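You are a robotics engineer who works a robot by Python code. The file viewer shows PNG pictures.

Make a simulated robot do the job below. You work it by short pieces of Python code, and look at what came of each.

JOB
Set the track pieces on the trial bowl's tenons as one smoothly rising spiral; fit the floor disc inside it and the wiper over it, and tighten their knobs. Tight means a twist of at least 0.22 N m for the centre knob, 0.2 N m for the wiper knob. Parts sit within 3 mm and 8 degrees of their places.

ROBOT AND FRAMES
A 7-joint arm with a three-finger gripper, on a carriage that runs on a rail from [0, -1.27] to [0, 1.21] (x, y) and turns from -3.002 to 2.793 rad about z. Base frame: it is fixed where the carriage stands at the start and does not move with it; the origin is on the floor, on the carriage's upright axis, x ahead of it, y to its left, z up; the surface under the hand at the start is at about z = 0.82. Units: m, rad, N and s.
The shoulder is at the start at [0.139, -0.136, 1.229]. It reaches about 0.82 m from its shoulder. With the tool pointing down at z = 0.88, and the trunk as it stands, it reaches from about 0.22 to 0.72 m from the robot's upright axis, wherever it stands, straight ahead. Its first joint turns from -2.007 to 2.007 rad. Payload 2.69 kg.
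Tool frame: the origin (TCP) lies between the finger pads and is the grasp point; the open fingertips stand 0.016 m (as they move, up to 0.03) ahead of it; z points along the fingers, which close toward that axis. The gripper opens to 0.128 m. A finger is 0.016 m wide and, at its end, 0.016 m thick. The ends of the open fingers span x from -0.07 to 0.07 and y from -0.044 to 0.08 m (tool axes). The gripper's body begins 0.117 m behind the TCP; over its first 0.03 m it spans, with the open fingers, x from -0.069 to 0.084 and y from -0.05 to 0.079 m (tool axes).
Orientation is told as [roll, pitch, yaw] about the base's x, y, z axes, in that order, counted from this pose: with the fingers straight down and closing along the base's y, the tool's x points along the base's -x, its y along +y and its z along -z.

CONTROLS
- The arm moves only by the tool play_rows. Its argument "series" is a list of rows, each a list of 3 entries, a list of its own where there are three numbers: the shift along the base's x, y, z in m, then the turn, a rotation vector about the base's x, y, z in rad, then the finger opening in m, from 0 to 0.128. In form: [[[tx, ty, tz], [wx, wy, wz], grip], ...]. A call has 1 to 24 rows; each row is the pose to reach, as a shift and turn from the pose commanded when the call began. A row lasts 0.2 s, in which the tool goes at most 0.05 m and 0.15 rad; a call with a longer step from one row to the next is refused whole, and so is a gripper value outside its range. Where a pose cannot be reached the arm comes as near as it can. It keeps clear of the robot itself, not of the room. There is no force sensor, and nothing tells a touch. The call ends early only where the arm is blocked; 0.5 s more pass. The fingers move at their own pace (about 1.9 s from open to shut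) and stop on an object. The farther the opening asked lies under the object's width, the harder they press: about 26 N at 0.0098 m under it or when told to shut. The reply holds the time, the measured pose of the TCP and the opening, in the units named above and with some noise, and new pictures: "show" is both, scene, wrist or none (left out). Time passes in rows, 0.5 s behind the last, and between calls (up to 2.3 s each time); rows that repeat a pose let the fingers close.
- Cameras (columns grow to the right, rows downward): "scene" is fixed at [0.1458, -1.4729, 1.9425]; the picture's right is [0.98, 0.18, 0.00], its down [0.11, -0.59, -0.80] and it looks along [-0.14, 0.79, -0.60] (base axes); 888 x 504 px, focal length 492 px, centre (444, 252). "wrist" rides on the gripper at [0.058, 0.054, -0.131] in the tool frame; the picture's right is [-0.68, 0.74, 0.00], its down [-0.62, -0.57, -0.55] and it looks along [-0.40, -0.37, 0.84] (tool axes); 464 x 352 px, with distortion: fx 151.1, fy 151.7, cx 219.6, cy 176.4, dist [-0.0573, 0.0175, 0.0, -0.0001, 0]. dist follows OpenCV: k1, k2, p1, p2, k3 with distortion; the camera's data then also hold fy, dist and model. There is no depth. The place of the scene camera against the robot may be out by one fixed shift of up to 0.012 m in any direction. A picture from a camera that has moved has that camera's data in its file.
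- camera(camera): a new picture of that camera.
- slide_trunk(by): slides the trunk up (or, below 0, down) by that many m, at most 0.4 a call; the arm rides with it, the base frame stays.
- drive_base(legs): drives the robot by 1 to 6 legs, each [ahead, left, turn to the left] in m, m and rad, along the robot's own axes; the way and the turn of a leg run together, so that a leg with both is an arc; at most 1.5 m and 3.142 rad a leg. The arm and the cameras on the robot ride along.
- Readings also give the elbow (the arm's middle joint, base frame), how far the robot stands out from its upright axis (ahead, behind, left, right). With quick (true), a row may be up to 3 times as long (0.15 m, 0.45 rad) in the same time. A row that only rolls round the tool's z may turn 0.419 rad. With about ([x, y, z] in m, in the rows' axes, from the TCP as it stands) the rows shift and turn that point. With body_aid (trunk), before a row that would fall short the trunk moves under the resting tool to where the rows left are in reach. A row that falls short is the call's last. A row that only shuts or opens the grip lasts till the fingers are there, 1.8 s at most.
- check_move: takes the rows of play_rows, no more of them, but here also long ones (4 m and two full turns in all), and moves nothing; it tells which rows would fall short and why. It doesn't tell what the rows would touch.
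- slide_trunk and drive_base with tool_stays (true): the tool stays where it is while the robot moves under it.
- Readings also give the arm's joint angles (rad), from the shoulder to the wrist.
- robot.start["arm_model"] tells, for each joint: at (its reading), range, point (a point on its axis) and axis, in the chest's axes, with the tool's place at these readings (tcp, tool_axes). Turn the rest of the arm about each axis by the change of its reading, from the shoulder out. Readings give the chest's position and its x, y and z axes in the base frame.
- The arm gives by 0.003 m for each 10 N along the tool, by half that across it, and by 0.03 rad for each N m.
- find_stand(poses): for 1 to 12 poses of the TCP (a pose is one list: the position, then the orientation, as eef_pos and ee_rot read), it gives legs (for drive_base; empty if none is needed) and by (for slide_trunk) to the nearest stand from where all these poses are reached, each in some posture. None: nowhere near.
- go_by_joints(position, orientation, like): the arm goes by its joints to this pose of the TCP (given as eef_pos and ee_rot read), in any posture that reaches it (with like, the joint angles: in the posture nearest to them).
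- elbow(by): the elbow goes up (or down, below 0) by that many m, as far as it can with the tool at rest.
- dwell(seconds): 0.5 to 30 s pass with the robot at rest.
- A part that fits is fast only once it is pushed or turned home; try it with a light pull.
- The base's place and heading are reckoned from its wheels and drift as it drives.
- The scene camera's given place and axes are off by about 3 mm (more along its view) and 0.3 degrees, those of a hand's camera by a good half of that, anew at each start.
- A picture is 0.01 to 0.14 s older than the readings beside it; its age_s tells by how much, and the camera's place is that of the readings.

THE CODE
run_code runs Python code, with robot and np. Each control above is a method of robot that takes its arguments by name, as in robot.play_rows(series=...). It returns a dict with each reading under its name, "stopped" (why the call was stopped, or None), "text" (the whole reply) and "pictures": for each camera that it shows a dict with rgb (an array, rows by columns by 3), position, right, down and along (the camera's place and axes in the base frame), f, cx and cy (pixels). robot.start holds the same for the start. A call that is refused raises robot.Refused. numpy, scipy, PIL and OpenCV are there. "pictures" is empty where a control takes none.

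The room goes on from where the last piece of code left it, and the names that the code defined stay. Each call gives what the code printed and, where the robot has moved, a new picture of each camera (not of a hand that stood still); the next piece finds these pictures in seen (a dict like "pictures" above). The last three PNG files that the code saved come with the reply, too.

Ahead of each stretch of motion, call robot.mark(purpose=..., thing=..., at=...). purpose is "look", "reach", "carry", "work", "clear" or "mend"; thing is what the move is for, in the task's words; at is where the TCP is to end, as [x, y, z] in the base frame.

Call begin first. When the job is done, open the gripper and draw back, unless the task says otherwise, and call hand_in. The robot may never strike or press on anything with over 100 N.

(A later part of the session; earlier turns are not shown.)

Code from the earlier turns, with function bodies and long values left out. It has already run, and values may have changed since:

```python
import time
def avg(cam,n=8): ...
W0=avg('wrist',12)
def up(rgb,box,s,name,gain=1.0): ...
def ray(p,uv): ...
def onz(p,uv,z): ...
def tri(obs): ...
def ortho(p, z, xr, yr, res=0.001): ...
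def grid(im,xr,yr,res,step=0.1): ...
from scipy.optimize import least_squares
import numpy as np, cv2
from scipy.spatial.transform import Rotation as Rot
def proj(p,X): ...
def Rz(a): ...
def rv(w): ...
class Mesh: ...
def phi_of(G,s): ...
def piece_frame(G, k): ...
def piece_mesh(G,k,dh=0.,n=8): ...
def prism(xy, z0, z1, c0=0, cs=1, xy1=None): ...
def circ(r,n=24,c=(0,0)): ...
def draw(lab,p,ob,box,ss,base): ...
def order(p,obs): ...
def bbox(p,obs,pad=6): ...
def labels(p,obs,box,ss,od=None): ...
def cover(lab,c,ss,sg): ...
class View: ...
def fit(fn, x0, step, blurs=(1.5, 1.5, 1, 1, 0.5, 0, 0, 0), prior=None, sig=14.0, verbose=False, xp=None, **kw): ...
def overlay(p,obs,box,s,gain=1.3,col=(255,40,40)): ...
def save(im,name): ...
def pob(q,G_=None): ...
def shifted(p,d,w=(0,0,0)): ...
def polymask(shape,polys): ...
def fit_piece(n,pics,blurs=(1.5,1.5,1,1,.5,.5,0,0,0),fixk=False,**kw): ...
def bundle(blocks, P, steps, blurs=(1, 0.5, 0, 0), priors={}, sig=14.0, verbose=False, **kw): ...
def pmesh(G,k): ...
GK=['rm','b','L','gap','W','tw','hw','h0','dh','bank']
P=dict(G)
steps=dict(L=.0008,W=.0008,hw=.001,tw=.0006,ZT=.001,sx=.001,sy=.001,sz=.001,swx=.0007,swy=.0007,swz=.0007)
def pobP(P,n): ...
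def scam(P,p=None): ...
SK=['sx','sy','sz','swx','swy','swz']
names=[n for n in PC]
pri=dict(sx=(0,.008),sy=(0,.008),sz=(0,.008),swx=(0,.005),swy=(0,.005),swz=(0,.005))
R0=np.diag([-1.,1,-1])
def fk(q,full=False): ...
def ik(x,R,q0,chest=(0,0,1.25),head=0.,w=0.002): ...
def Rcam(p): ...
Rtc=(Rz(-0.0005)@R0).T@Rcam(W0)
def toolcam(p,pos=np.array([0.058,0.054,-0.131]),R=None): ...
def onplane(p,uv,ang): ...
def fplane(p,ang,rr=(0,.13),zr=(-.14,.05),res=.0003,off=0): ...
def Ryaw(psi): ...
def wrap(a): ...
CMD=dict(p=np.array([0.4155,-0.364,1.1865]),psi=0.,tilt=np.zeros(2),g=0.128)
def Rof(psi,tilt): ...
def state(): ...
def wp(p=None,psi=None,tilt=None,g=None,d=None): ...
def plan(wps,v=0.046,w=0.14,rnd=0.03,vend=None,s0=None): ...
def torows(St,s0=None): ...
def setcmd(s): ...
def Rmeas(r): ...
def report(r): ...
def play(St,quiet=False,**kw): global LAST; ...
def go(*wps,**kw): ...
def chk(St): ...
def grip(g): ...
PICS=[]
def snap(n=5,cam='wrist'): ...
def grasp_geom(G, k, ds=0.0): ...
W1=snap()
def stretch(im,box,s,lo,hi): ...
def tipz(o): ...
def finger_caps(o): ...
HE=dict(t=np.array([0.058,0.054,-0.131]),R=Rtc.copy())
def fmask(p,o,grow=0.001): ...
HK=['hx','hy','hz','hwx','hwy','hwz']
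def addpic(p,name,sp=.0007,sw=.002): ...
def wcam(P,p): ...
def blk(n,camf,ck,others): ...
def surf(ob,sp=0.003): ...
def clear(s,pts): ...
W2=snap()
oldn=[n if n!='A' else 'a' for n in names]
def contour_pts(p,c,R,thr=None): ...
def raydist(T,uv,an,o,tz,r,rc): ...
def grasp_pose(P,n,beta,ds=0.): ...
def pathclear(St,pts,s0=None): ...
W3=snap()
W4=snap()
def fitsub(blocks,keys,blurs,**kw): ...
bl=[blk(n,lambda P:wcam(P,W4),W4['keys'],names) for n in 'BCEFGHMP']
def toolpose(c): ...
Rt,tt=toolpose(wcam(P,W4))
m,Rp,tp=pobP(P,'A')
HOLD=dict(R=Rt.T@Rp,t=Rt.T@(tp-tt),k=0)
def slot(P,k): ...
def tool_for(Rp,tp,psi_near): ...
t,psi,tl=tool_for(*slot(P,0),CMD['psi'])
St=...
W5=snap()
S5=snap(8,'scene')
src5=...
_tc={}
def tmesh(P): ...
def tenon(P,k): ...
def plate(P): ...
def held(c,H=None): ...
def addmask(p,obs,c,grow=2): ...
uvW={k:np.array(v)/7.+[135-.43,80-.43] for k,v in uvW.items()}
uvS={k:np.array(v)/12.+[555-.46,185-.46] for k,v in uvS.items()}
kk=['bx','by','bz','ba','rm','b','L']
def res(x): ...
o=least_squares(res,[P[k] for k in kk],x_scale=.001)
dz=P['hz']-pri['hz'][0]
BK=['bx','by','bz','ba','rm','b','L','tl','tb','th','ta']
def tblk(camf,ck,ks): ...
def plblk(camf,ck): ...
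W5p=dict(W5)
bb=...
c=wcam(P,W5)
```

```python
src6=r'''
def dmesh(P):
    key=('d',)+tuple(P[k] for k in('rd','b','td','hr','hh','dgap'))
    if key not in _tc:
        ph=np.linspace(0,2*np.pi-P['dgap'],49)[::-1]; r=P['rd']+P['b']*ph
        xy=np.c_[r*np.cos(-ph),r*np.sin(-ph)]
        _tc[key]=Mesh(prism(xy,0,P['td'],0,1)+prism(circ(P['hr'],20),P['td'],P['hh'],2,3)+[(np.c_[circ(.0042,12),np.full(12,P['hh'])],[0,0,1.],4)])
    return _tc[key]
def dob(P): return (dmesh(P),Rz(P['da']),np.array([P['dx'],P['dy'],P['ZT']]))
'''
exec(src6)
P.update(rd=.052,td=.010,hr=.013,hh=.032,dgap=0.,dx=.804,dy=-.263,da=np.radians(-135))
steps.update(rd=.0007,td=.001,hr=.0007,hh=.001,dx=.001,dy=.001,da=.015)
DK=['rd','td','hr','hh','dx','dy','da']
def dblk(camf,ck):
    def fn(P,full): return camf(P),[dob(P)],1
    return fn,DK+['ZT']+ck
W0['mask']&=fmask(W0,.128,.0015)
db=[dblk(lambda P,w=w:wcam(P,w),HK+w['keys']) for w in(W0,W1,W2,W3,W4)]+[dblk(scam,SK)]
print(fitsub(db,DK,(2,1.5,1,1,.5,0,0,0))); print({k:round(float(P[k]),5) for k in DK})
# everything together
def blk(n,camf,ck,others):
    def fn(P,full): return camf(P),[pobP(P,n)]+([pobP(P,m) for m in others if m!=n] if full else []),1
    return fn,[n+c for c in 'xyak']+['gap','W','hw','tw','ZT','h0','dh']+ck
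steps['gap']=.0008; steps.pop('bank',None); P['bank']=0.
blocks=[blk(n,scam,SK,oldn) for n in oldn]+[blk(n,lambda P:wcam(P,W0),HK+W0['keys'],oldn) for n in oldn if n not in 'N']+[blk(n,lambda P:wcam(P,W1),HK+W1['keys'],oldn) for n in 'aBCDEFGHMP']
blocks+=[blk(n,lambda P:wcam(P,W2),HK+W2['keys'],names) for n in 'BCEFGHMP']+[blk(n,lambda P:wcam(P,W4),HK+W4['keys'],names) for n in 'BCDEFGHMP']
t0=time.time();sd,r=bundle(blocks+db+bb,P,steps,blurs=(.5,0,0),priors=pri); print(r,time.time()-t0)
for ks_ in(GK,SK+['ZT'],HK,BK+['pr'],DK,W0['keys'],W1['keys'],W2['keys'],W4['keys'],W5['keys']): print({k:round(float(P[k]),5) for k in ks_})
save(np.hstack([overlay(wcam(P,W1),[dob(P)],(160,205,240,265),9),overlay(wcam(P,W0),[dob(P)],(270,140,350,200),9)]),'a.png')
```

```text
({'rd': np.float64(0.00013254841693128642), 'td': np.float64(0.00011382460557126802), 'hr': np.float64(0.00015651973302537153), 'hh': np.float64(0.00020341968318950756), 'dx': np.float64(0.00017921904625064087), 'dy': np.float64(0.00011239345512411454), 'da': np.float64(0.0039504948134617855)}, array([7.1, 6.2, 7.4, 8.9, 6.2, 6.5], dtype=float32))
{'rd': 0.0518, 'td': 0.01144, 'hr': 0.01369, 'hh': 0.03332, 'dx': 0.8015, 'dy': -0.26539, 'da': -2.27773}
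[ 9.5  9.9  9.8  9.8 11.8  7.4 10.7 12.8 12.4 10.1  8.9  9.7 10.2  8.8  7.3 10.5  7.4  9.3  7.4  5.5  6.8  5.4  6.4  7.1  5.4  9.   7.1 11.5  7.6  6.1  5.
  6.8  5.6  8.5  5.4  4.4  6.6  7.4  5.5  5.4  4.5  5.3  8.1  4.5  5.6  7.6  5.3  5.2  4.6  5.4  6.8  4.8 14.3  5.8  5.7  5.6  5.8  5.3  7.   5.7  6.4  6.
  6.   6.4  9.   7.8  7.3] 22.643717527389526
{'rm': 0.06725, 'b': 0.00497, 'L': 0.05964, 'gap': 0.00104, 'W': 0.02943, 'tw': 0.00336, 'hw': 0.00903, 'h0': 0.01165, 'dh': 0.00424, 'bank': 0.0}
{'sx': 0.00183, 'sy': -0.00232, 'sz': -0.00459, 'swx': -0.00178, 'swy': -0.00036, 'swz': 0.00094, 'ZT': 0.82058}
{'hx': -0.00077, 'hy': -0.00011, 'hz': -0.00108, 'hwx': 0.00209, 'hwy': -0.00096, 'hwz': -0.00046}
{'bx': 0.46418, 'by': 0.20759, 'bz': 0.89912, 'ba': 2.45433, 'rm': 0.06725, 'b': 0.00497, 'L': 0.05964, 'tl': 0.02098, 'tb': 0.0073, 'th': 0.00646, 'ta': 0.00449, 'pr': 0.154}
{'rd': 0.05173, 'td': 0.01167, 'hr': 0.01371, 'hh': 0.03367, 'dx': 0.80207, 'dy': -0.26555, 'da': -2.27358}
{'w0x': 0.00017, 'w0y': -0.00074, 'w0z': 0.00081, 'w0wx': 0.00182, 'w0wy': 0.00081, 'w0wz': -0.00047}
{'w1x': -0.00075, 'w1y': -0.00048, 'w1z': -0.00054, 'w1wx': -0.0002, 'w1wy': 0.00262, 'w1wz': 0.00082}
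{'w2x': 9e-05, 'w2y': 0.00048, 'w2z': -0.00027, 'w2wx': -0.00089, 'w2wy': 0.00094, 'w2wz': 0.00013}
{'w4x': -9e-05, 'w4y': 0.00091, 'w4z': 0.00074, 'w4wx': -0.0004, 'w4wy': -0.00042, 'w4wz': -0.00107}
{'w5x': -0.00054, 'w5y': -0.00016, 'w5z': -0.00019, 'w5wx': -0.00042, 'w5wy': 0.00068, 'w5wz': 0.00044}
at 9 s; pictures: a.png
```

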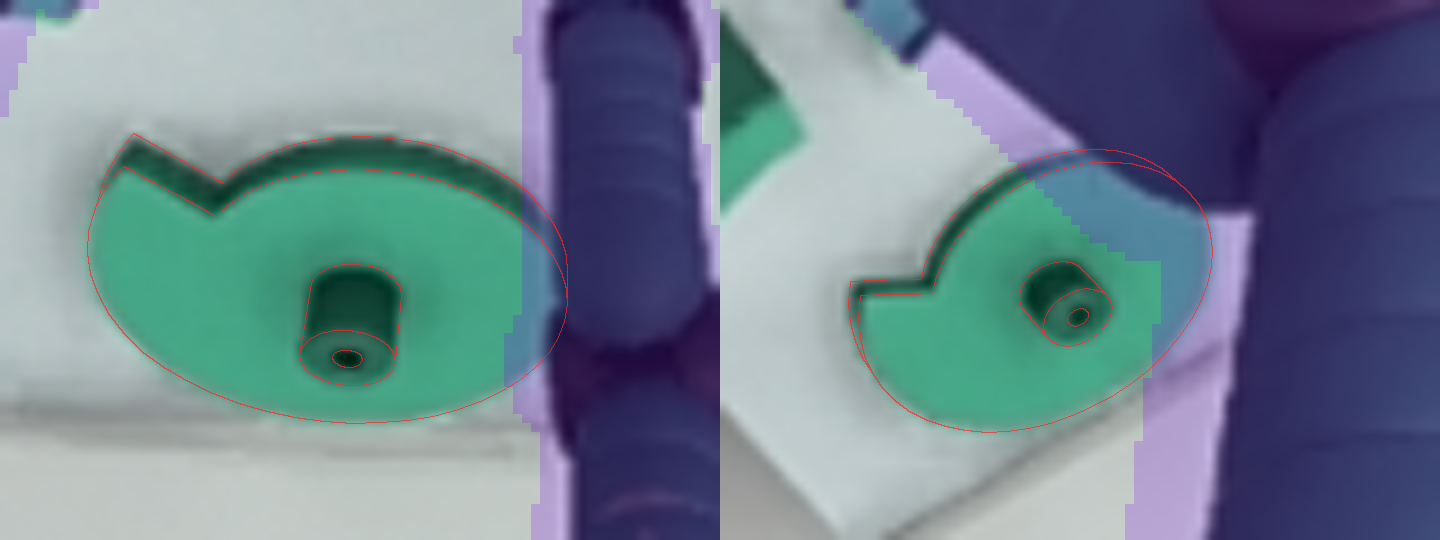

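```python
src7=r'''
PLACED={}
def placed_ob(P,k):
    R,t=slot(P,k); e=PLACED[k]; return (pmesh(P,k),R@Rz(e[2]),t+R@[e[0],e[1],0])
def hold_from(H,P):
    Q=dict(H); Q['t']=H['t']+[P['ix'],P['iy'],P['iz']]; Q['R']=rv([P['iwx'],P['iwy'],P['iwz']])@H['R']; return Q
IK_=['ix','iy','iz','iwx','iwy','iwz']
for k in IK_: steps[k]=.0005 if 'w' not in k else .02
NP=[10]
def newpic(n=5):
    w=snap(n); NP[0]+=1; addpic(w,'w%d'%NP[0],.0009,.0025); w['fm']=fmask(w,LAST['opening'],0.0012); w['mask']=w['fm'].copy(); return w
def locate_bowl(w,H=None,blurs=(1.5,1,.5,0,0),extra=()):
    v=dict(w); v['mask']=w['fm'].copy(); c=wcam(P,w)
    if H is not None: addmask(v,[held(c,H)],c,3)
    addmask(v,[o for o in fixtures(P)]+list(extra),c,2)
    free=[k for k in range(16) if k not in PLACED]
    obs=lambda P:[tenon(P,k) for k in free]+[placed_ob(P,k) for k in PLACED]
    def fn(P,full): o=obs(P); return wcam(P,v),o,len(o)
    u=dict(v); u['mask']=v['mask'].copy()
    if PLACED: addmask(u,[placed_ob(P,k) for k in PLACED],c,3)
    rim=plate(P); far=proj(c,rim[2])[1]; u['mask'][int(max(0,far+10)):]=0
    sd,r=fitsub([(fn,w['keys']),plblk(lambda P:wcam(P,u),w['keys'])],w['keys'],blurs)
    return r
def fixtures(P):
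    if 'fx' not in _tc:
        _tc['fx']=[(Mesh(prism(circ(.009,10),0,.1)),np.eye(3),np.array([.606,.172,.899])),(Mesh(prism(circ(.005,8),0,.068)),np.eye(3),np.array([.449,.085,.899])),
          (Mesh(prism(circ(.005,8),0,.055)),np.eye(3),np.array([P['bx'],P['by'],.899])),
          (Mesh(prism([(-.028,-.017),(.028,-.017),(.028,.017),(-.028,.017)],.068,.088)),Rz(0.),np.array([.441,.086,.899]))]
    return _tc['fx']
def locate_held(w,H,rest=(),sd=(.002,.002,.0006,.012,.012,.05),blurs=(1,.5,0,0,0)):
    for k,s in zip(IK_,sd): P[k]=0.; pri[k]=(0,s)
    c=wcam(P,w); c['mask']=w['fm']
    def fn(P,full): return c,[held(c,hold_from(H,P))]+(list(rest) if full else []),1
    s,r=fitsub([(fn,IK_)],IK_,blurs)
    print('in-hand change mm/mrad',np.array([P[k]*1000 for k in IK_]).round(1),'sd',np.array([s[k]*1000 for k in IK_]).round(1),'rms',r)
    return hold_from(H,P)
def bowl_obs(P): return [tenon(P,k) for k in range(16) if k not in PLACED]+[placed_ob(P,k) for k in PLACED]
def slot_err(w,H,k,target=None):
    m,R,t=held(wcam(P,w),H); Rs,ts=target or slot(P,k); e=Rs.T@(t-ts); a=Rot.from_matrix(Rs.T@R).as_rotvec()
    print('piece - slot: along(-=ahead) %.1f inward %.1f up %.1f mm, rot mrad %s | cam corr %s'%(*(e*1000),(a*1000).round(0),np.array([P[q]*1000 for q in w['keys']]).round(1)))
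    return e,a
def cmd_for(w,H,k,off=(0,0,0),tilt=False,target=None):
    # commanded pose that brings the held thing to its slot (+off in the slot's axes)
    c=wcam(P,w); m,R,t=held(c,H); Rs,ts=target or slot(P,k); dR=Rot.from_matrix(Rs@R.T).as_rotvec()
    if not tilt: dR[:2]=0
    Rt,tt=toolpose(c); s=w['cmd'].copy(); tn=ts+Rs@np.array(off)-rv(dR)@(t-tt)
    s[:3]+=tn-tt; Rn=rv(dR)@Rof(s[3],s[4:6]); M=Rn@R0.T; s[3]+=wrap(np.arctan2(M[1,0]-M[0,1],M[0,0]+M[1,1])-s[3]); s[4:6]=Rot.from_matrix(Rn@Ryaw(s[3]).T).as_rotvec()[:2]
    return s
def wps(s,**k): return wp(s[:3],s[3],s[4:6],**k)
def show(w,H=None,name='a.png',box=(130,70,330,230),s=7,extra=()):
    c=wcam(P,w); c.pop('mask',None); save(overlay(c,bowl_obs(P)+([held(c,H)] if H else [])+list(extra),box,s,1.25),name)
'''
exec(src7)
# in-hand pose again with the refined cameras
W4['fm']=W4['mask']; fitsub([blk('A',lambda P:wcam(P,W4),[],names)],['Ax','Ay','Aa'],(1,.5,0,0))
Rt,tt=toolpose(wcam(P,W4)); m,Rp,tp=pobP(P,'A'); HOLD=dict(R=Rt.T@Rp,t=Rt.T@(tp-tt),k=0); print(HOLD['t'])
W5['fm']=fmask(W5,.04,.0012); HOLD=locate_held(W5,HOLD,bowl_obs(P)); slot_err(W5,HOLD,0)
s=cmd_for(W5,HOLD,0,(0,0,.011)); print(s)
go(wps(s),v=.03)
w=newpic(); print(locate_bowl(w,HOLD)); HOLD=locate_held(w,HOLD,bowl_obs(P)); slot_err(w,HOLD,0); show(w,HOLD)
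```

```text
[-0.0075  0.002   0.03  ]
in-hand change mm/mrad [-0.6  0.1  0.3 -0.3 -0.5 19. ] sd [ 0.2  0.3  0.5 10.6  9.9 12.3] rms [8.6]
piece - slot: along(-=ahead) -3.7 inward -9.9 up 78.3 mm, rot mrad [  6.  -2. -26.] | cam corr [-0.5 -0.2 -0.2 -0.4  0.7  0.4]
[ 0.4273  0.271   0.9427 -0.4433  0.      0.      0.028 ]
t 10.5 cmd [0.4273 0.271  0.9427] psi -0.443 | meas-cmd mm [-2.   0.9 -1. ] rot [ 0.005 -0.004 -0.001] open 0.0402 q [0.009, -0.927, 0.778, 2.004, -0.105, 0.408, 1.26] 
[8.8 8.7]
in-hand change mm/mrad [ 0.5  0.1 -0.1 -0.5  4.5 -8.7] sd [ 0.3  0.3  0.5 10.9  9.4 14.6] rms [5.3]
piece - slot: along(-=ahead) 0.4 inward -1.4 up 12.7 mm, rot mrad [-1.  2.  7.] | cam corr [-1.9  0.6 -1.   1.1 -3.1  0.2]
at 10 s; pictures: scene, wrist, a.png
```

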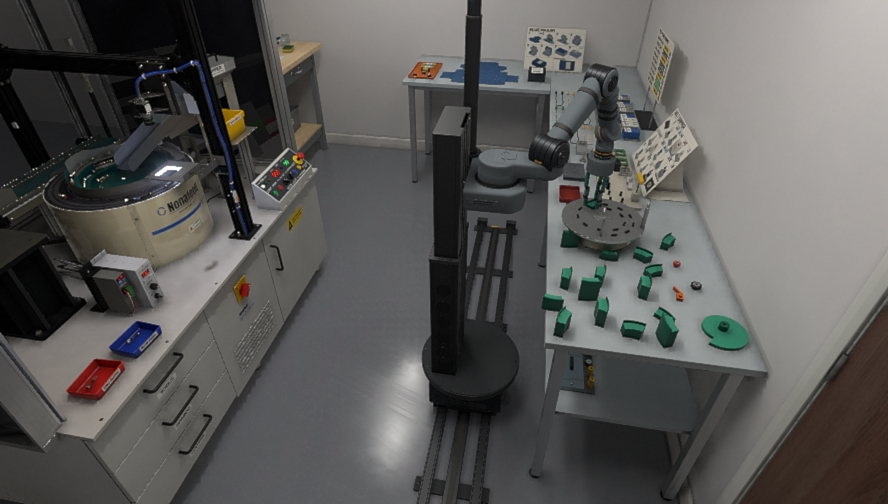

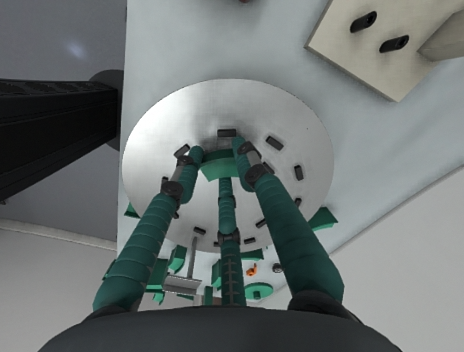

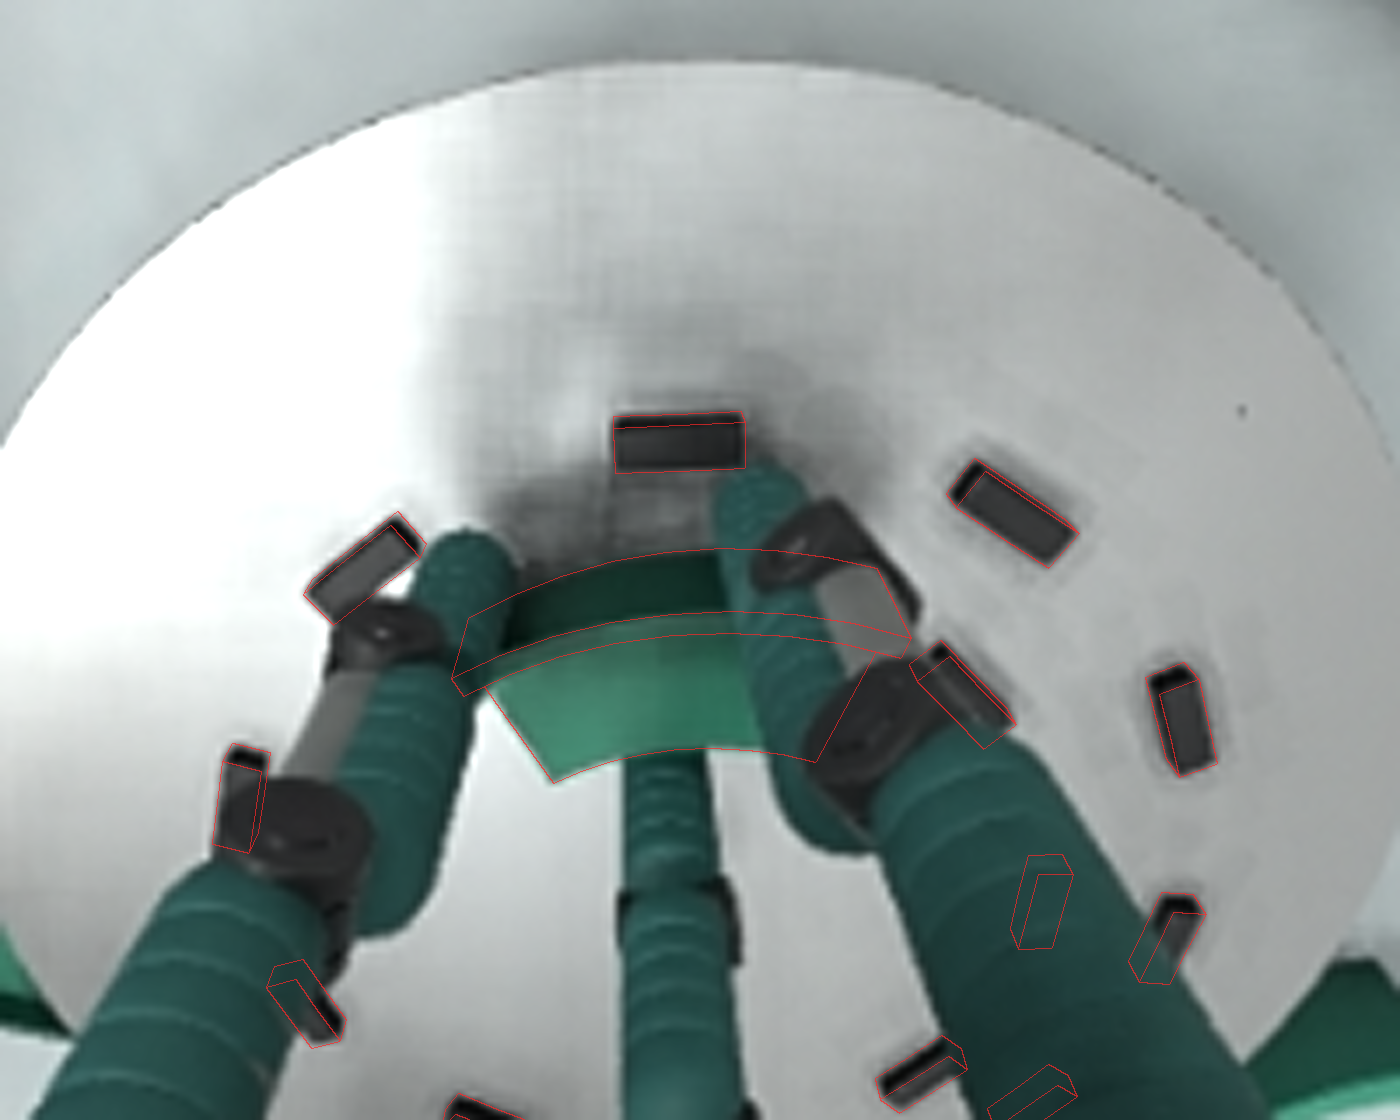

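```python
def clear_tool(R,t,o,pts):
    X=(pts-t)@R; best=1
    for a,b,r in finger_caps(o):
        u=np.clip((X-a)@(b-a)/((b-a)@(b-a)),0,1); best=min(best,(np.linalg.norm(X-a-u[:,None]*(b-a),axis=1)-r).min())
    return best
def room(H,k,o):
    Rs,ts=slot(P,k); R=Rs@H['R'].T; t=ts-R@H['t']; out={}
    for j,ob in [(('t',j),tenon(P,j)) for j in range(16) if j not in PLACED and j!=k]+[(('p',j),placed_ob(P,j)) for j in PLACED]+[(('f',j),f) for j,f in enumerate(fixtures(P))]:
        c=min(clear_tool(R,t+[0,0,dz],o,surf(ob)) for dz in(0,.004,.01,.02,.035,.05))
        if c<.008: out[j]=round(float(c)*1000,1)
    return out
print(room(HOLD,0,.04),room(HOLD,0,.048),room(HOLD,0,.054))
s1=cmd_for(w,HOLD,0,(0,0,.0085)); s2=cmd_for(w,HOLD,0,(0,0,0.000)); print(s1,s2)
if min(room(HOLD,0,.04).values(),default=9)>1:
    play([s1,(s1*2+s2)/3,(s1+2*s2)/3,s2])
    w=newpic(); print(locate_bowl(w,HOLD)); H2=locate_held(w,HOLD,bowl_obs(P),sd=(.002,.002,.002,.05,.05,.05)); slot_err(w,H2,0); show(w,H2)
```

```text
{('t', 8): 1.9, ('t', 9): -1.9} {('t', 8): -1.7, ('t', 9): -1.6} {('t', 8): -3.8, ('t', 9): 0.1}
[ 0.4282  0.2699  0.9386 -0.45    0.      0.      0.028 ] [ 0.4282  0.2699  0.9301 -0.45    0.      0.      0.028 ]
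at 10 s; pictures: none, as the robot has not moved
```

```python
def tipgap(H,k,o,up,r=.0078,rc=.004):
    Rs,ts=slot(P,k); R=Rs@H['R'].T; t=ts-R@H['t']+[0,0,up]; out={}
    for j in range(16):
        if j==k or j in PLACED: continue
        m,Rj,tj=tenon(P,j); g=np.stack(np.meshgrid(np.linspace(-1,1,41)*(P['tl']/2-.0002),np.linspace(-1,1,15)*(P['tb']/2-.0002),[P['th']-.0002]),-1).reshape(-1,3)
        X=(g@Rj.T+tj-t)@R
        for an in(90,-30,210):
            c=(o/2+.008)*np.array([np.cos(np.radians(an)),np.sin(np.radians(an))]); a=np.hypot(X[:,0]-c[0],X[:,1]-c[1])-(r-rc); b=X[:,2]-(tipz(o)-rc)
            d=(np.hypot(np.maximum(a,0),np.maximum(b,0))+np.minimum(np.maximum(a,b),0)-rc).min()
            if d<.002: out[(j,an)]=round(float(d)*1000,1)
    return out
for up_ in(0,.002,.003,.004,.005,.006): print(up_,[tipgap(HOLD,0,o,up_) for o in(.04,.044,.048)])
```

```text
0 [{(9, 90): -1.6}, {(8, -30): 0.4, (9, 90): -1.8}, {(8, -30): -1.4, (9, 90): -1.3}]
0.002 [{(9, 90): -1.6}, {(8, -30): 0.4, (9, 90): -1.8}, {(8, -30): -1.4, (9, 90): -1.3}]
0.003 [{(9, 90): -1.5}, {(8, -30): 0.5, (9, 90): -1.6}, {(8, -30): -1.3, (9, 90): -1.2}]
0.004 [{(9, 90): -1.0}, {(8, -30): 0.7, (9, 90): -1.1}, {(8, -30): -0.9, (9, 90): -0.7}]
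0.005 [{(9, 90): -0.3}, {(8, -30): 1.2, (9, 90): -0.4}, {(8, -30): -0.2, (9, 90): -0.0}]
0.006 [{(9, 90): 0.6}, {(8, -30): 1.8, (9, 90): 0.5}, {(8, -30): 0.5, (9, 90): 0.7}]
at 10 s; pictures: none, as the robot has not moved
```

```python
def rotH(H,a): Q=dict(H); Q['R']=H['R']@Rz(-a); return Q
for a in(-.03,.03): print(a,[tipgap(rotH(HOLD,a),0,o,.0035) for o in(.04,.045)])
a=max((-.028,.028),key=lambda a:tipgap(rotH(HOLD,a),0,.04,.0035).get((9,90),2))
Ht=rotH(HOLD,a)
s1=cmd_for(w,Ht,0,(0,0,.009)); s2=cmd_for(w,Ht,0,(0,0,0.003)); print(a,s1,s2)
play([s1,(s1+s2)/2,s2])
w=newpic(); print(locate_bowl(w,HOLD)); H2=locate_held(w,HOLD,bowl_obs(P),sd=(.002,.002,.002,.05,.05,.05)); slot_err(w,H2,0); slot_err(w,HOLD,0); show(w,H2)
```

```text
-0.03 [{(9, 90): -0.6}, {(8, -30): 0.7, (9, 90): -0.6}]
0.03 [{(9, 90): -1.8}, {(8, -30): -0.3, (9, 90): -2.0}]
-0.028 [ 0.4282  0.2701  0.9391 -0.478   0.      0.      0.028 ] [ 0.4282  0.2701  0.9331 -0.478   0.      0.      0.028 ]
t 11.5 cmd [0.4282 0.2701 0.9331] psi -0.478 | meas-cmd mm [ 0.6 -0.3  2.3] rot [0.005 0.002 0.003] open 0.0402 q [0.01, -0.918, 0.808, 1.99, -0.089, 0.393, 1.271] 
[9.  9.8]
in-hand change mm/mrad [ 0.4  0.3 -0.7  1.3  7.2  4. ] sd [ 0.4  0.5  1.  25.2 21.5 21.5] rms [5.9]
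piece - slot: along(-=ahead) -1.1 inward -0.1 up 4.4 mm, rot mrad [ -5. -10. -27.] | cam corr [-0.6 -0.2 -1.4 -2.3 -1.2 -0.5]
piece - slot: along(-=ahead) -1.1 inward 0.4 up 3.6 mm, rot mrad [ -1.  -4. -23.] | cam corr [-0.6 -0.2 -1.4 -2.3 -1.2 -0.5]
at 11 s; pictures: scene, wrist, a.png
```

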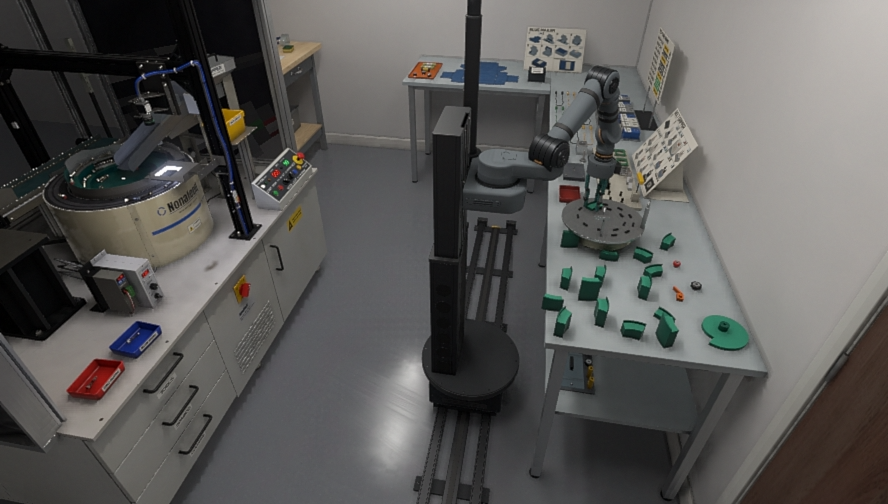

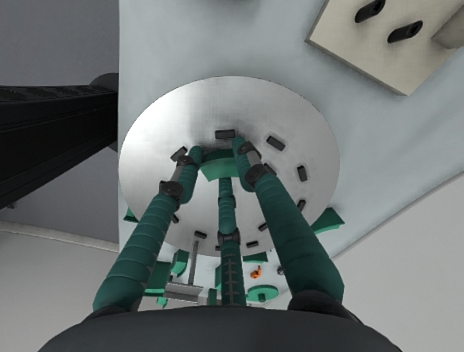

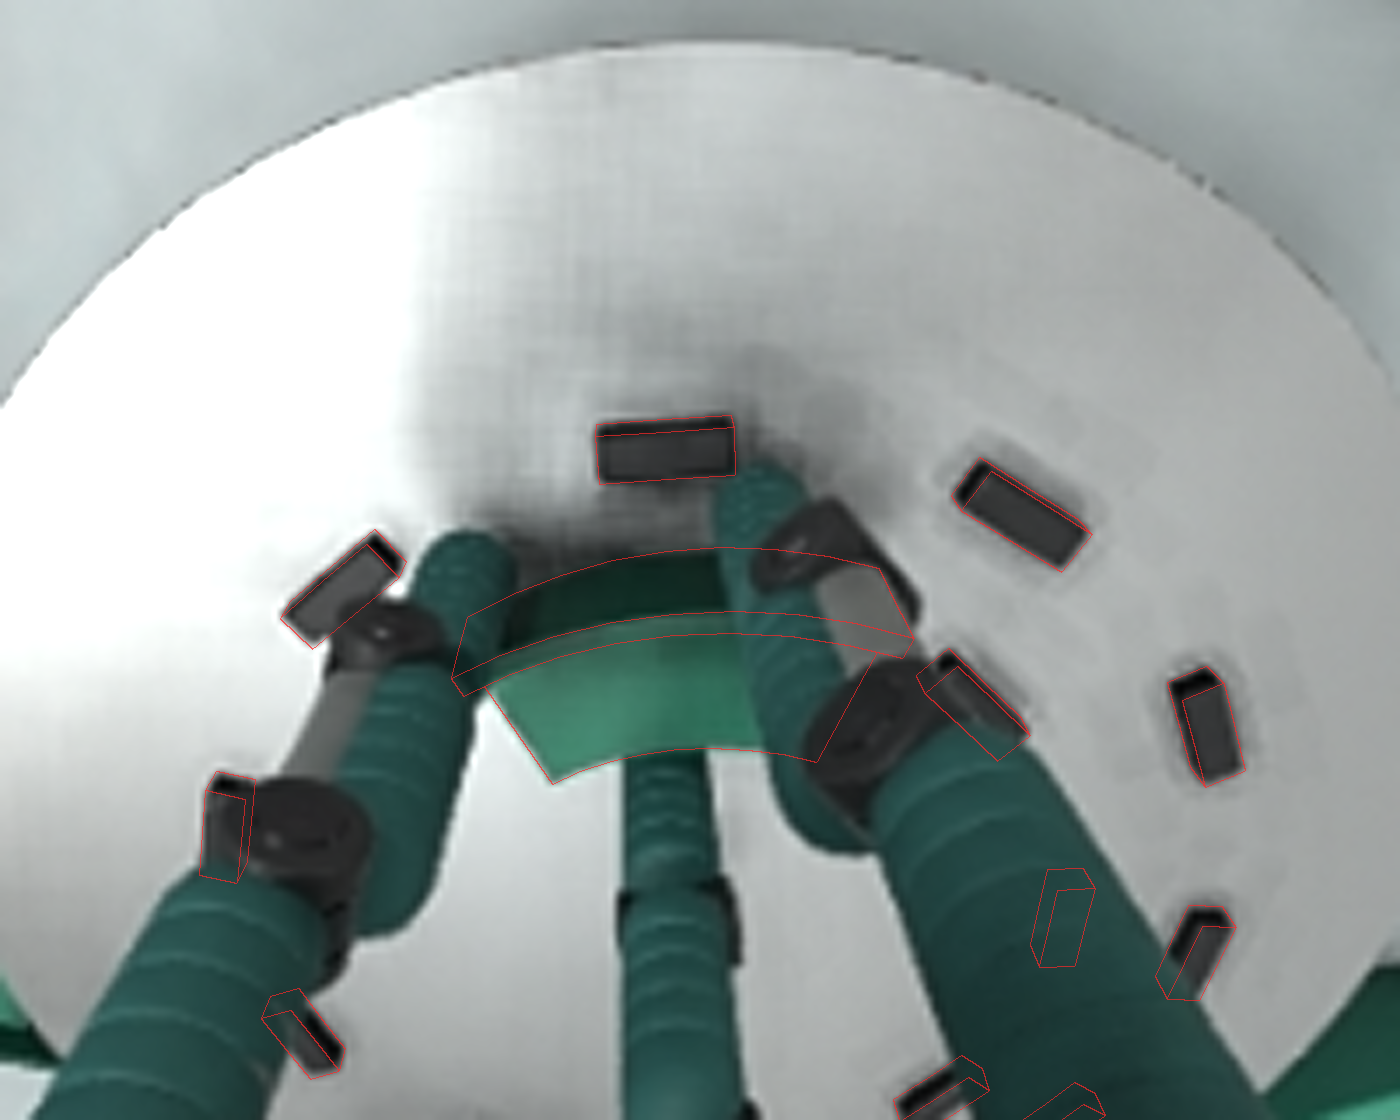

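```python
wl=[p for p in PICS if p['cam']=='wrist']
for p in wl:
    m=p['meas']; R=Rmeas(m); q=np.array(m['joint angles']); x,Rf=fk(q); x=x+m['chest position']
    print(p.get('name'),'cam-in-eef',((R.T@(p['position']-m['eef_pos']))*1000).round(1),(Rot.from_matrix(Rcam(p)@Rtc.T@R.T).as_rotvec()*1000).round(1),'fk-eef',((x-m['eef_pos'])*1000).round(1),(Rot.from_matrix(Rf@R.T).as_rotvec()*1000).round(1),m['chest position'])
for p in wl[-3:]:
    for k in p['keys']: pri[k]=(0,.003 if 'w' not in k[-2:] else .008)
    r=locate_bowl(p,HOLD,blurs=(.5,0,0,0,0)); Rt,tt=toolpose(wcam(P,p)); print(p['name'],r,'vision tool',tt,'eef',p['meas']['eef_pos'],'cmd',p['cmd'][:3],(Rot.from_matrix(Rt@Rmeas(p['meas']).T).as_rotvec()*1000).round(1)); slot_err(p,HOLD,0)
c=wcam(P,w); c.pop('mask'); save(overlay(c,bowl_obs(P)+[plate(P)],(110,65,350,265),6,1.25),'a.png')
```

```text
w1 cam-in-eef [  57.4   54.2 -132.5] [ 0.4 -2.2 -1.4] fk-eef [-0.8 -0.9  1.9] [-1.3  0.3  1.8] [-0.001, -0.0008, 1.2504]
w2 cam-in-eef [  59.    53.8 -130.8] [ 0.7 -0.3 -2.7] fk-eef [-0.8 -1.6  1. ] [-0.1  0.2 -0.3] [-0.001, -0.0007, 1.2504]
w3 cam-in-eef [  59.8   54.5 -129.3] [ 1.1 -0.2  0.4] fk-eef [-0.1  0.6 -2. ] [ 0.4 -2.9  0.6] [-0.0006, 0.0003, 1.2462]
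w4 cam-in-eef [  59.8   54.5 -129.3] [ 1.5 -0.3  0. ] fk-eef [-1.1 -0.1 -2.3] [ 0.9 -0.9 -0.4] [-0.0004, 0.0002, 1.2462]
w5 cam-in-eef [  59.1   56.3 -129.5] [ 1.8  0.7 -0.7] fk-eef [ 0.5  0.3 -0.8] [ 1.7  1.7 -1.6] [0.0, -0.0003, 1.2487]
w11 cam-in-eef [  57.2   54.2 -132.2] [-0.1  1.9 -1.1] fk-eef [ 0.5 -1.1  1.1] [ 0.7 -0.4  0.6] [0.0, -0.0005, 1.2487]
w12 cam-in-eef [  60.9   55.5 -129.5] [-1.2 -0.6  1.4] fk-eef [-0.6  0.7 -1.3] [-0.1 -1.5  3.1] [-0.0001, -0.0001, 1.2487]
w5 [8.9 7.8] vision tool [0.4247 0.2823 1.0076] eef [0.4248, 0.28, 1.0094] cmd [0.4264 0.2817 1.01  ] [ 0.7 -0.6  1.9]
piece - slot: along(-=ahead) -3.2 inward -10.3 up 78.4 mm, rot mrad [  2.  -2. -17.] | cam corr [-1.3 -0.6 -0.2  0.8 -1.7  1.4]
w11 [8.7 8.7] vision tool [0.4252 0.2724 0.9418] eef [0.4253, 0.2719, 0.9417] cmd [0.4273 0.271  0.9427] [-1.1 -1.9 -0.5]
piece - slot: along(-=ahead) 0.4 inward -1.4 up 12.6 mm, rot mrad [-1.  3.  6.] | cam corr [-2.1  0.7 -1.1  0.9 -4.1 -0.6]
w12 [8.8 9.6] vision tool [0.4275 0.2718 0.9328] eef [0.4288, 0.2698, 0.9354] cmd [0.4282 0.2701 0.9331] [-5.5 -1.6  2. ]
piece - slot: along(-=ahead) -1.1 inward 0.4 up 3.6 mm, rot mrad [ -0.  -4. -23.] | cam corr [-0.7 -0.2 -1.4 -2.3 -1.4 -0.5]
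at 11 s; pictures: a.png
```

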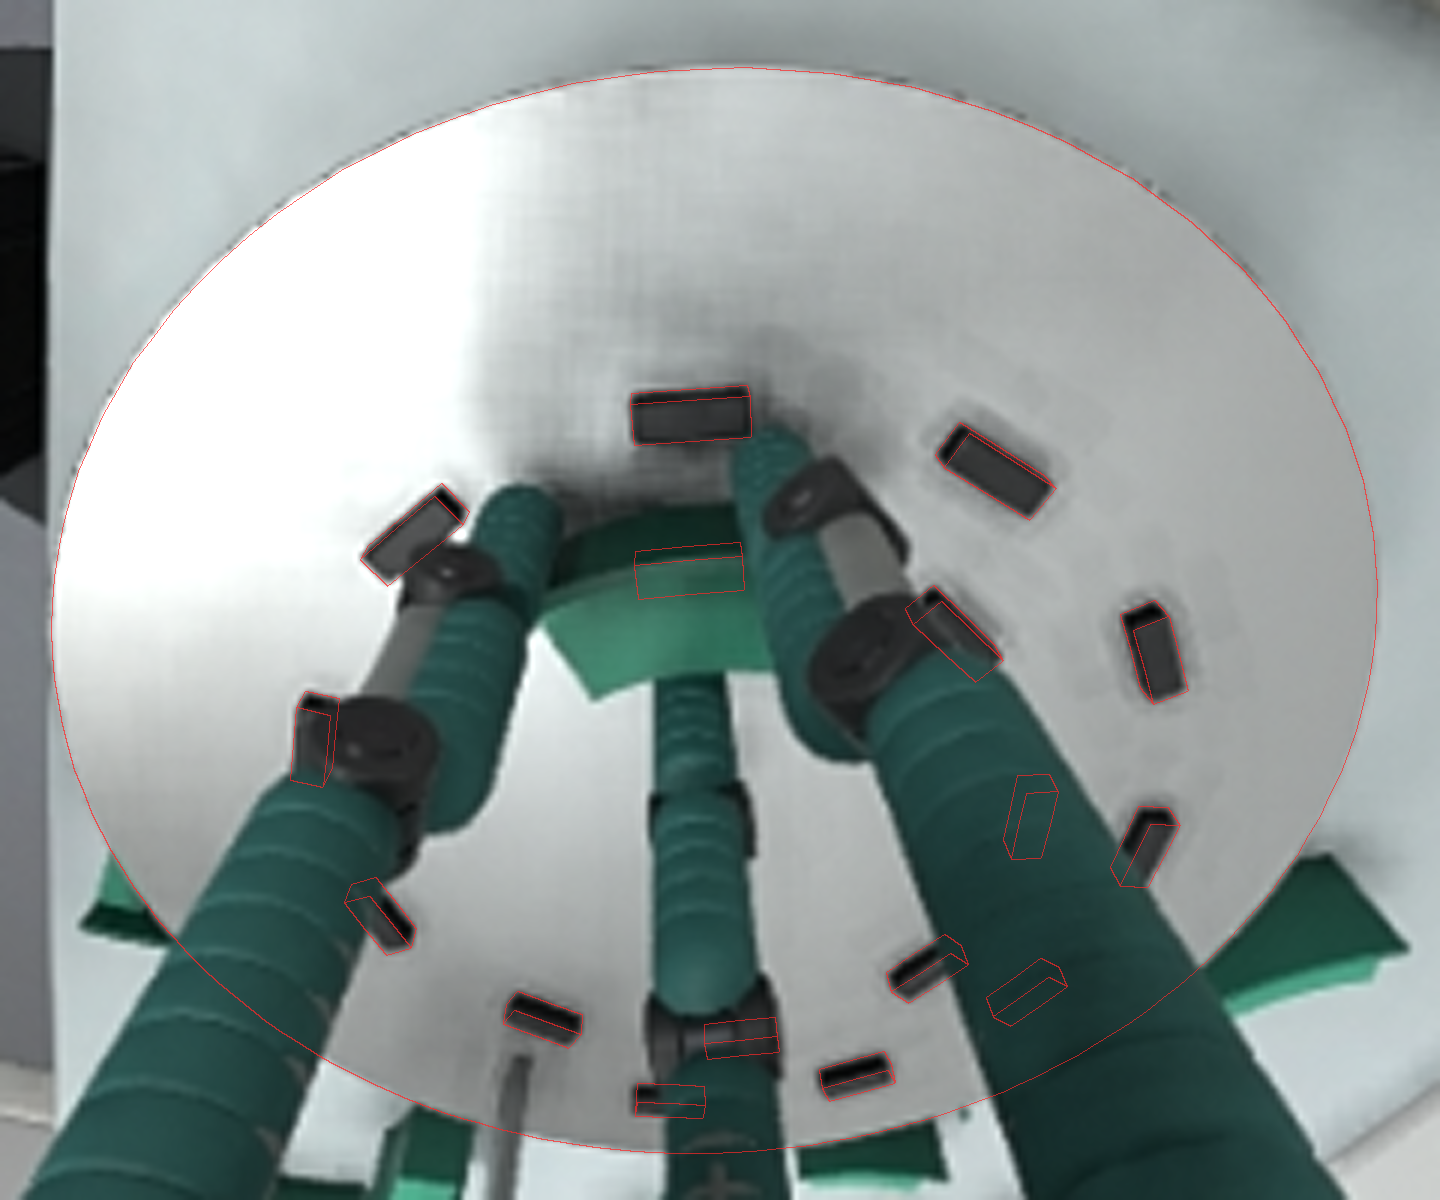

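```python
robot.mark(purpose='clear',thing='lowest track piece',at=[*map(float,CMD['p'])])
grip(.046)
src8=r'''
def newpic(n=5):
    w=snap(n); NP[0]+=1; addpic(w,'w%d'%NP[0],.0015,.004); w['fm']=fmask(w,LAST['opening'],0.0012); w['mask']=w['fm'].copy(); return w
EK=['ex','ey','ez','ewx','ewy','ewz']
for k in EK: steps[k]=.0005 if 'w' not in k else .02
def seat(ws,k,init=(0,0,0,0,0,0),sd=(.004,.004,.004,.05,.05,.08),blurs=(1.5,1,.5,0,0,0)):
    for q,s,v in zip(EK,sd,init): P[q]=v; pri[q]=(0,s)
    Rs,ts=slot(P,k); rest=[tenon(P,j) for j in range(16) if j not in PLACED and j!=k]+[placed_ob(P,j) for j in PLACED if j!=k]
    ob=lambda P:(pmesh(P,k),Rs@rv([P['ewx'],P['ewy'],P['ewz']]),ts+Rs@[P['ex'],P['ey'],P['ez']])
    bl=[]
    for w in ws:
        c=wcam(P,w); c['mask']=w['fm']; bl.append((lambda P,full,c=c:(c,[ob(P)]+(rest if full else []),1),EK))
    s,r=fitsub(bl,EK,blurs); e=np.array([P[q] for q in EK])
    print('seat %d: mm/mrad'%k,(e*1000).round(1),'sd',np.array([s[q]*1000 for q in EK]).round(1),'rms',r); return e,ob(P)
'''
exec(src8)
w=newpic(); print(locate_bowl(w,HOLD)); e,ob=seat([w],0,init=(-.001,0,.002,0,0,-.02),sd=(.003,.003,.004,.01,.01,.05)); show(w,extra=[ob])
```

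```text
t 12.4 cmd [0.4282 0.2701 0.9331] psi -0.478 | meas-cmd mm [-0.4 -2.2  0.3] rot [ 0.001 -0.     0.003] open 0.0459 q [0.01, -0.918, 0.81, 1.995, -0.099, 0.389, 1.288] 
[8.9 8.5]
seat 0: mm/mrad [ -0.8  -0.   -0.6  -1.7   1.3 -24.7] sd [ 0.3  0.6  1.   7.5  9.5 12.4] rms [8.2]
at 12 s; pictures: scene, wrist, a.png
```

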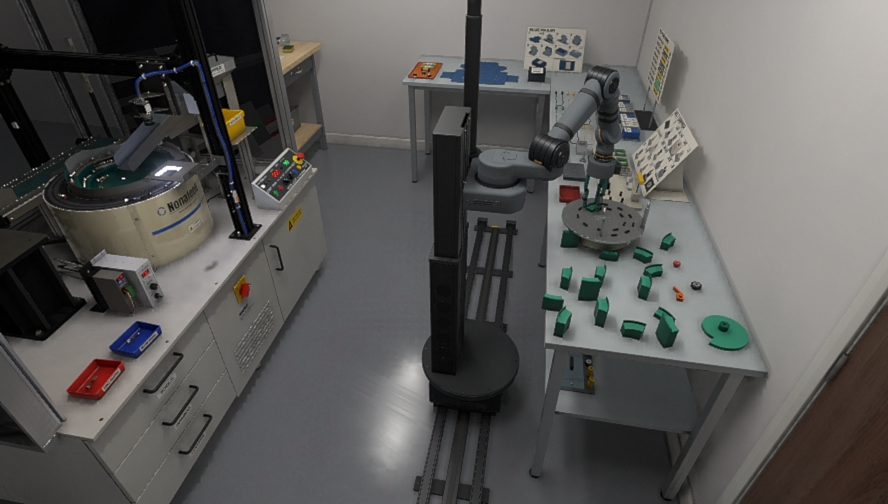

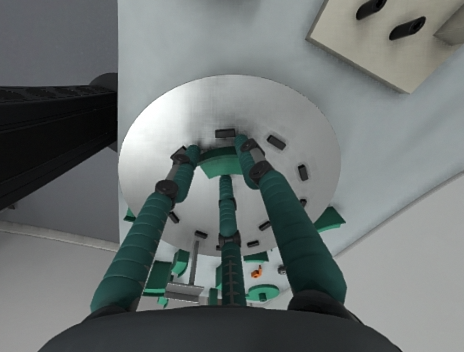

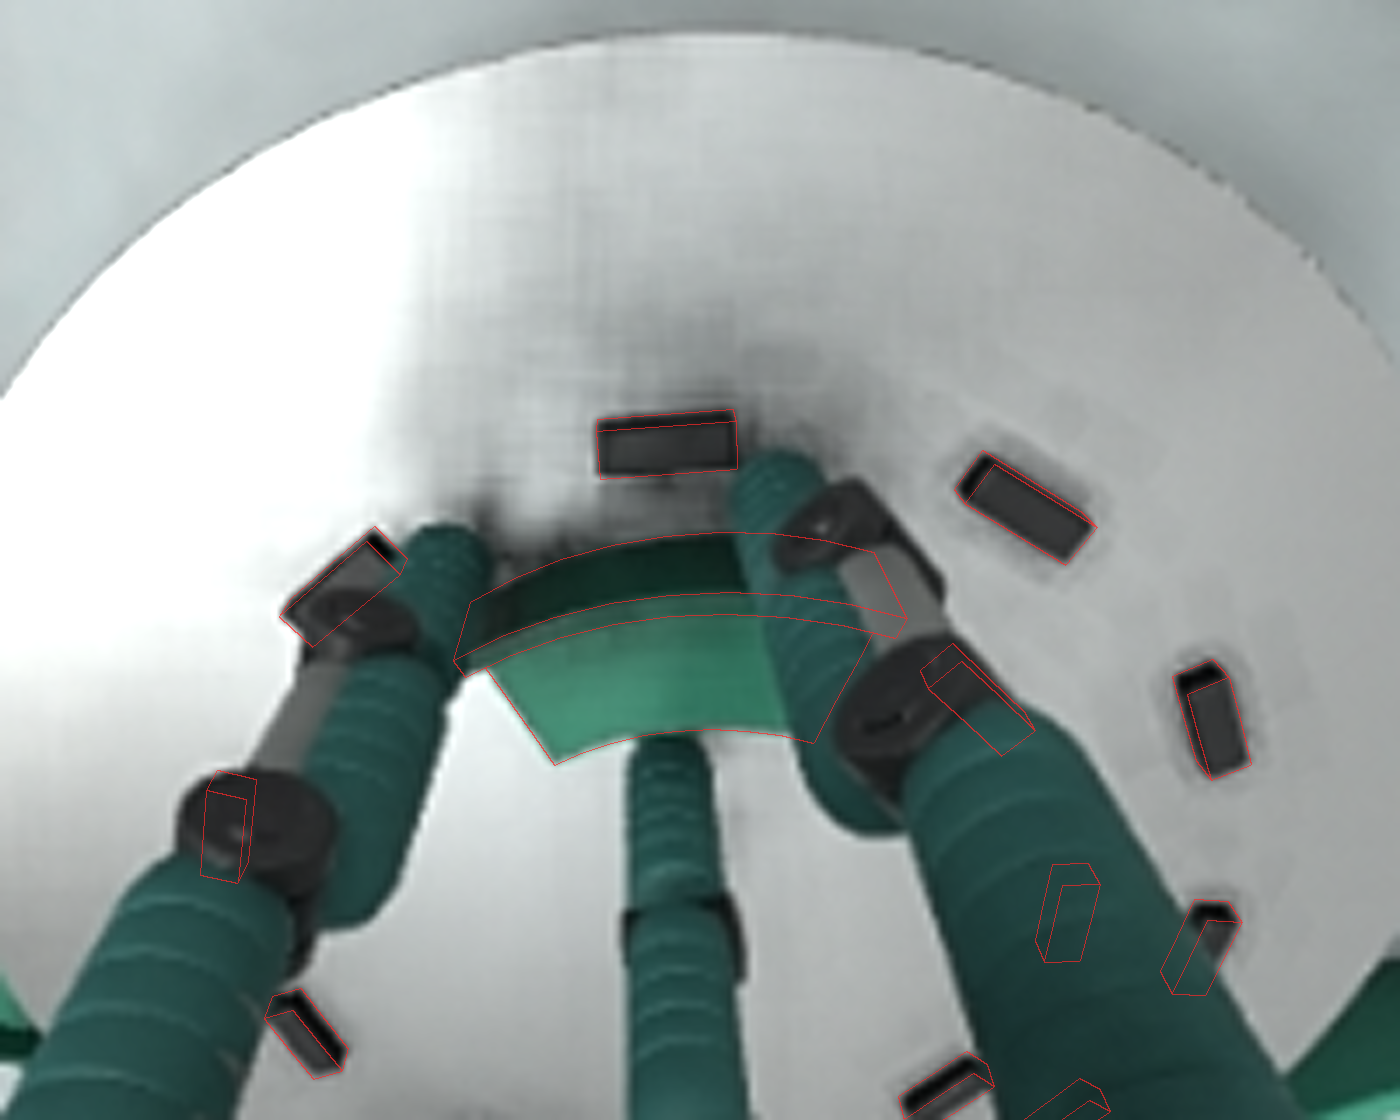

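```python
PLACED[0]=np.array([e[0],e[1],e[5]]); TABLE=[n for n in names if n!='A']
def nominal_hold(k,beta,ztip,ds=0.):
    xy,da,op=grasp_geom(P,k,ds); R=Ryaw(da+np.radians(beta-90)); t=np.r_[xy,ztip+.030]
    return dict(R=R.T,t=-R.T@t,k=k),op
def hmid(k): return P['h0']+P['dh']*(k+.5)
ims=[]
for k in(1,12):
    row=[]
    for beta in(210,90,-30):
        H,op=nominal_hold(k,beta,max(.008,hmid(k)-.022)); T=toolcam(w,HE['t'],HE['R']); T['f32']=np.full((352,464,3),150.); T['mask']=fmask(w,.04,0)
        Rb=R0; c=dict(T); c.update(position=Rb@T['position'],right=Rb@T['right'],down=Rb@T['down'],along=Rb@T['along'])
        row.append(overlay(c,[(pmesh(P,k),Rb@H['R'],Rb@H['t'])],(165,110,285,220),4,1.))
    ims.append(np.hstack(row))
save(np.vstack(ims),'a.png')
# base of the bowl
for r_ in(.11,.115,.12):
    pass
c=wcam(P,W1); c.pop('mask'); c2=wcam(P,W4); c2.pop('mask')
e1=np.array([(205,600),(230,510),(320,360),(480,200),(215,680)])/6.+[364-.4,50-.4]
for z in(.8206,.83,.835): X=onz(c,e1,z); print(z,np.hypot(X[:,0]-P['bx'],X[:,1]-P['by']))
base=(Mesh(prism(circ(.115,48),.008,.07)),np.eye(3),np.array([P['bx'],P['by'],P['ZT']])); base[0].layer=-2
s_=scam(P,S5); s_.pop('mask')
save(np.hstack([overlay(c,[base,plate(P)],(364,50,464,250),4),cv2.resize(overlay(s_,[base,plate(P)]+[pobP(P,n) for n in 'DN']+fixtures(P),(555,190,655,270),10),(1000,800))]),'b.png')
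```

```text
0.8206 [0.1085 0.1056 0.1046 0.1044 0.1133]
0.83 [0.1166 0.1161 0.1164 0.1156 0.1175]
0.835 [0.1213 0.1218 0.1227 0.1217 0.1204]
at 12 s; pictures: a.png, b.png
```

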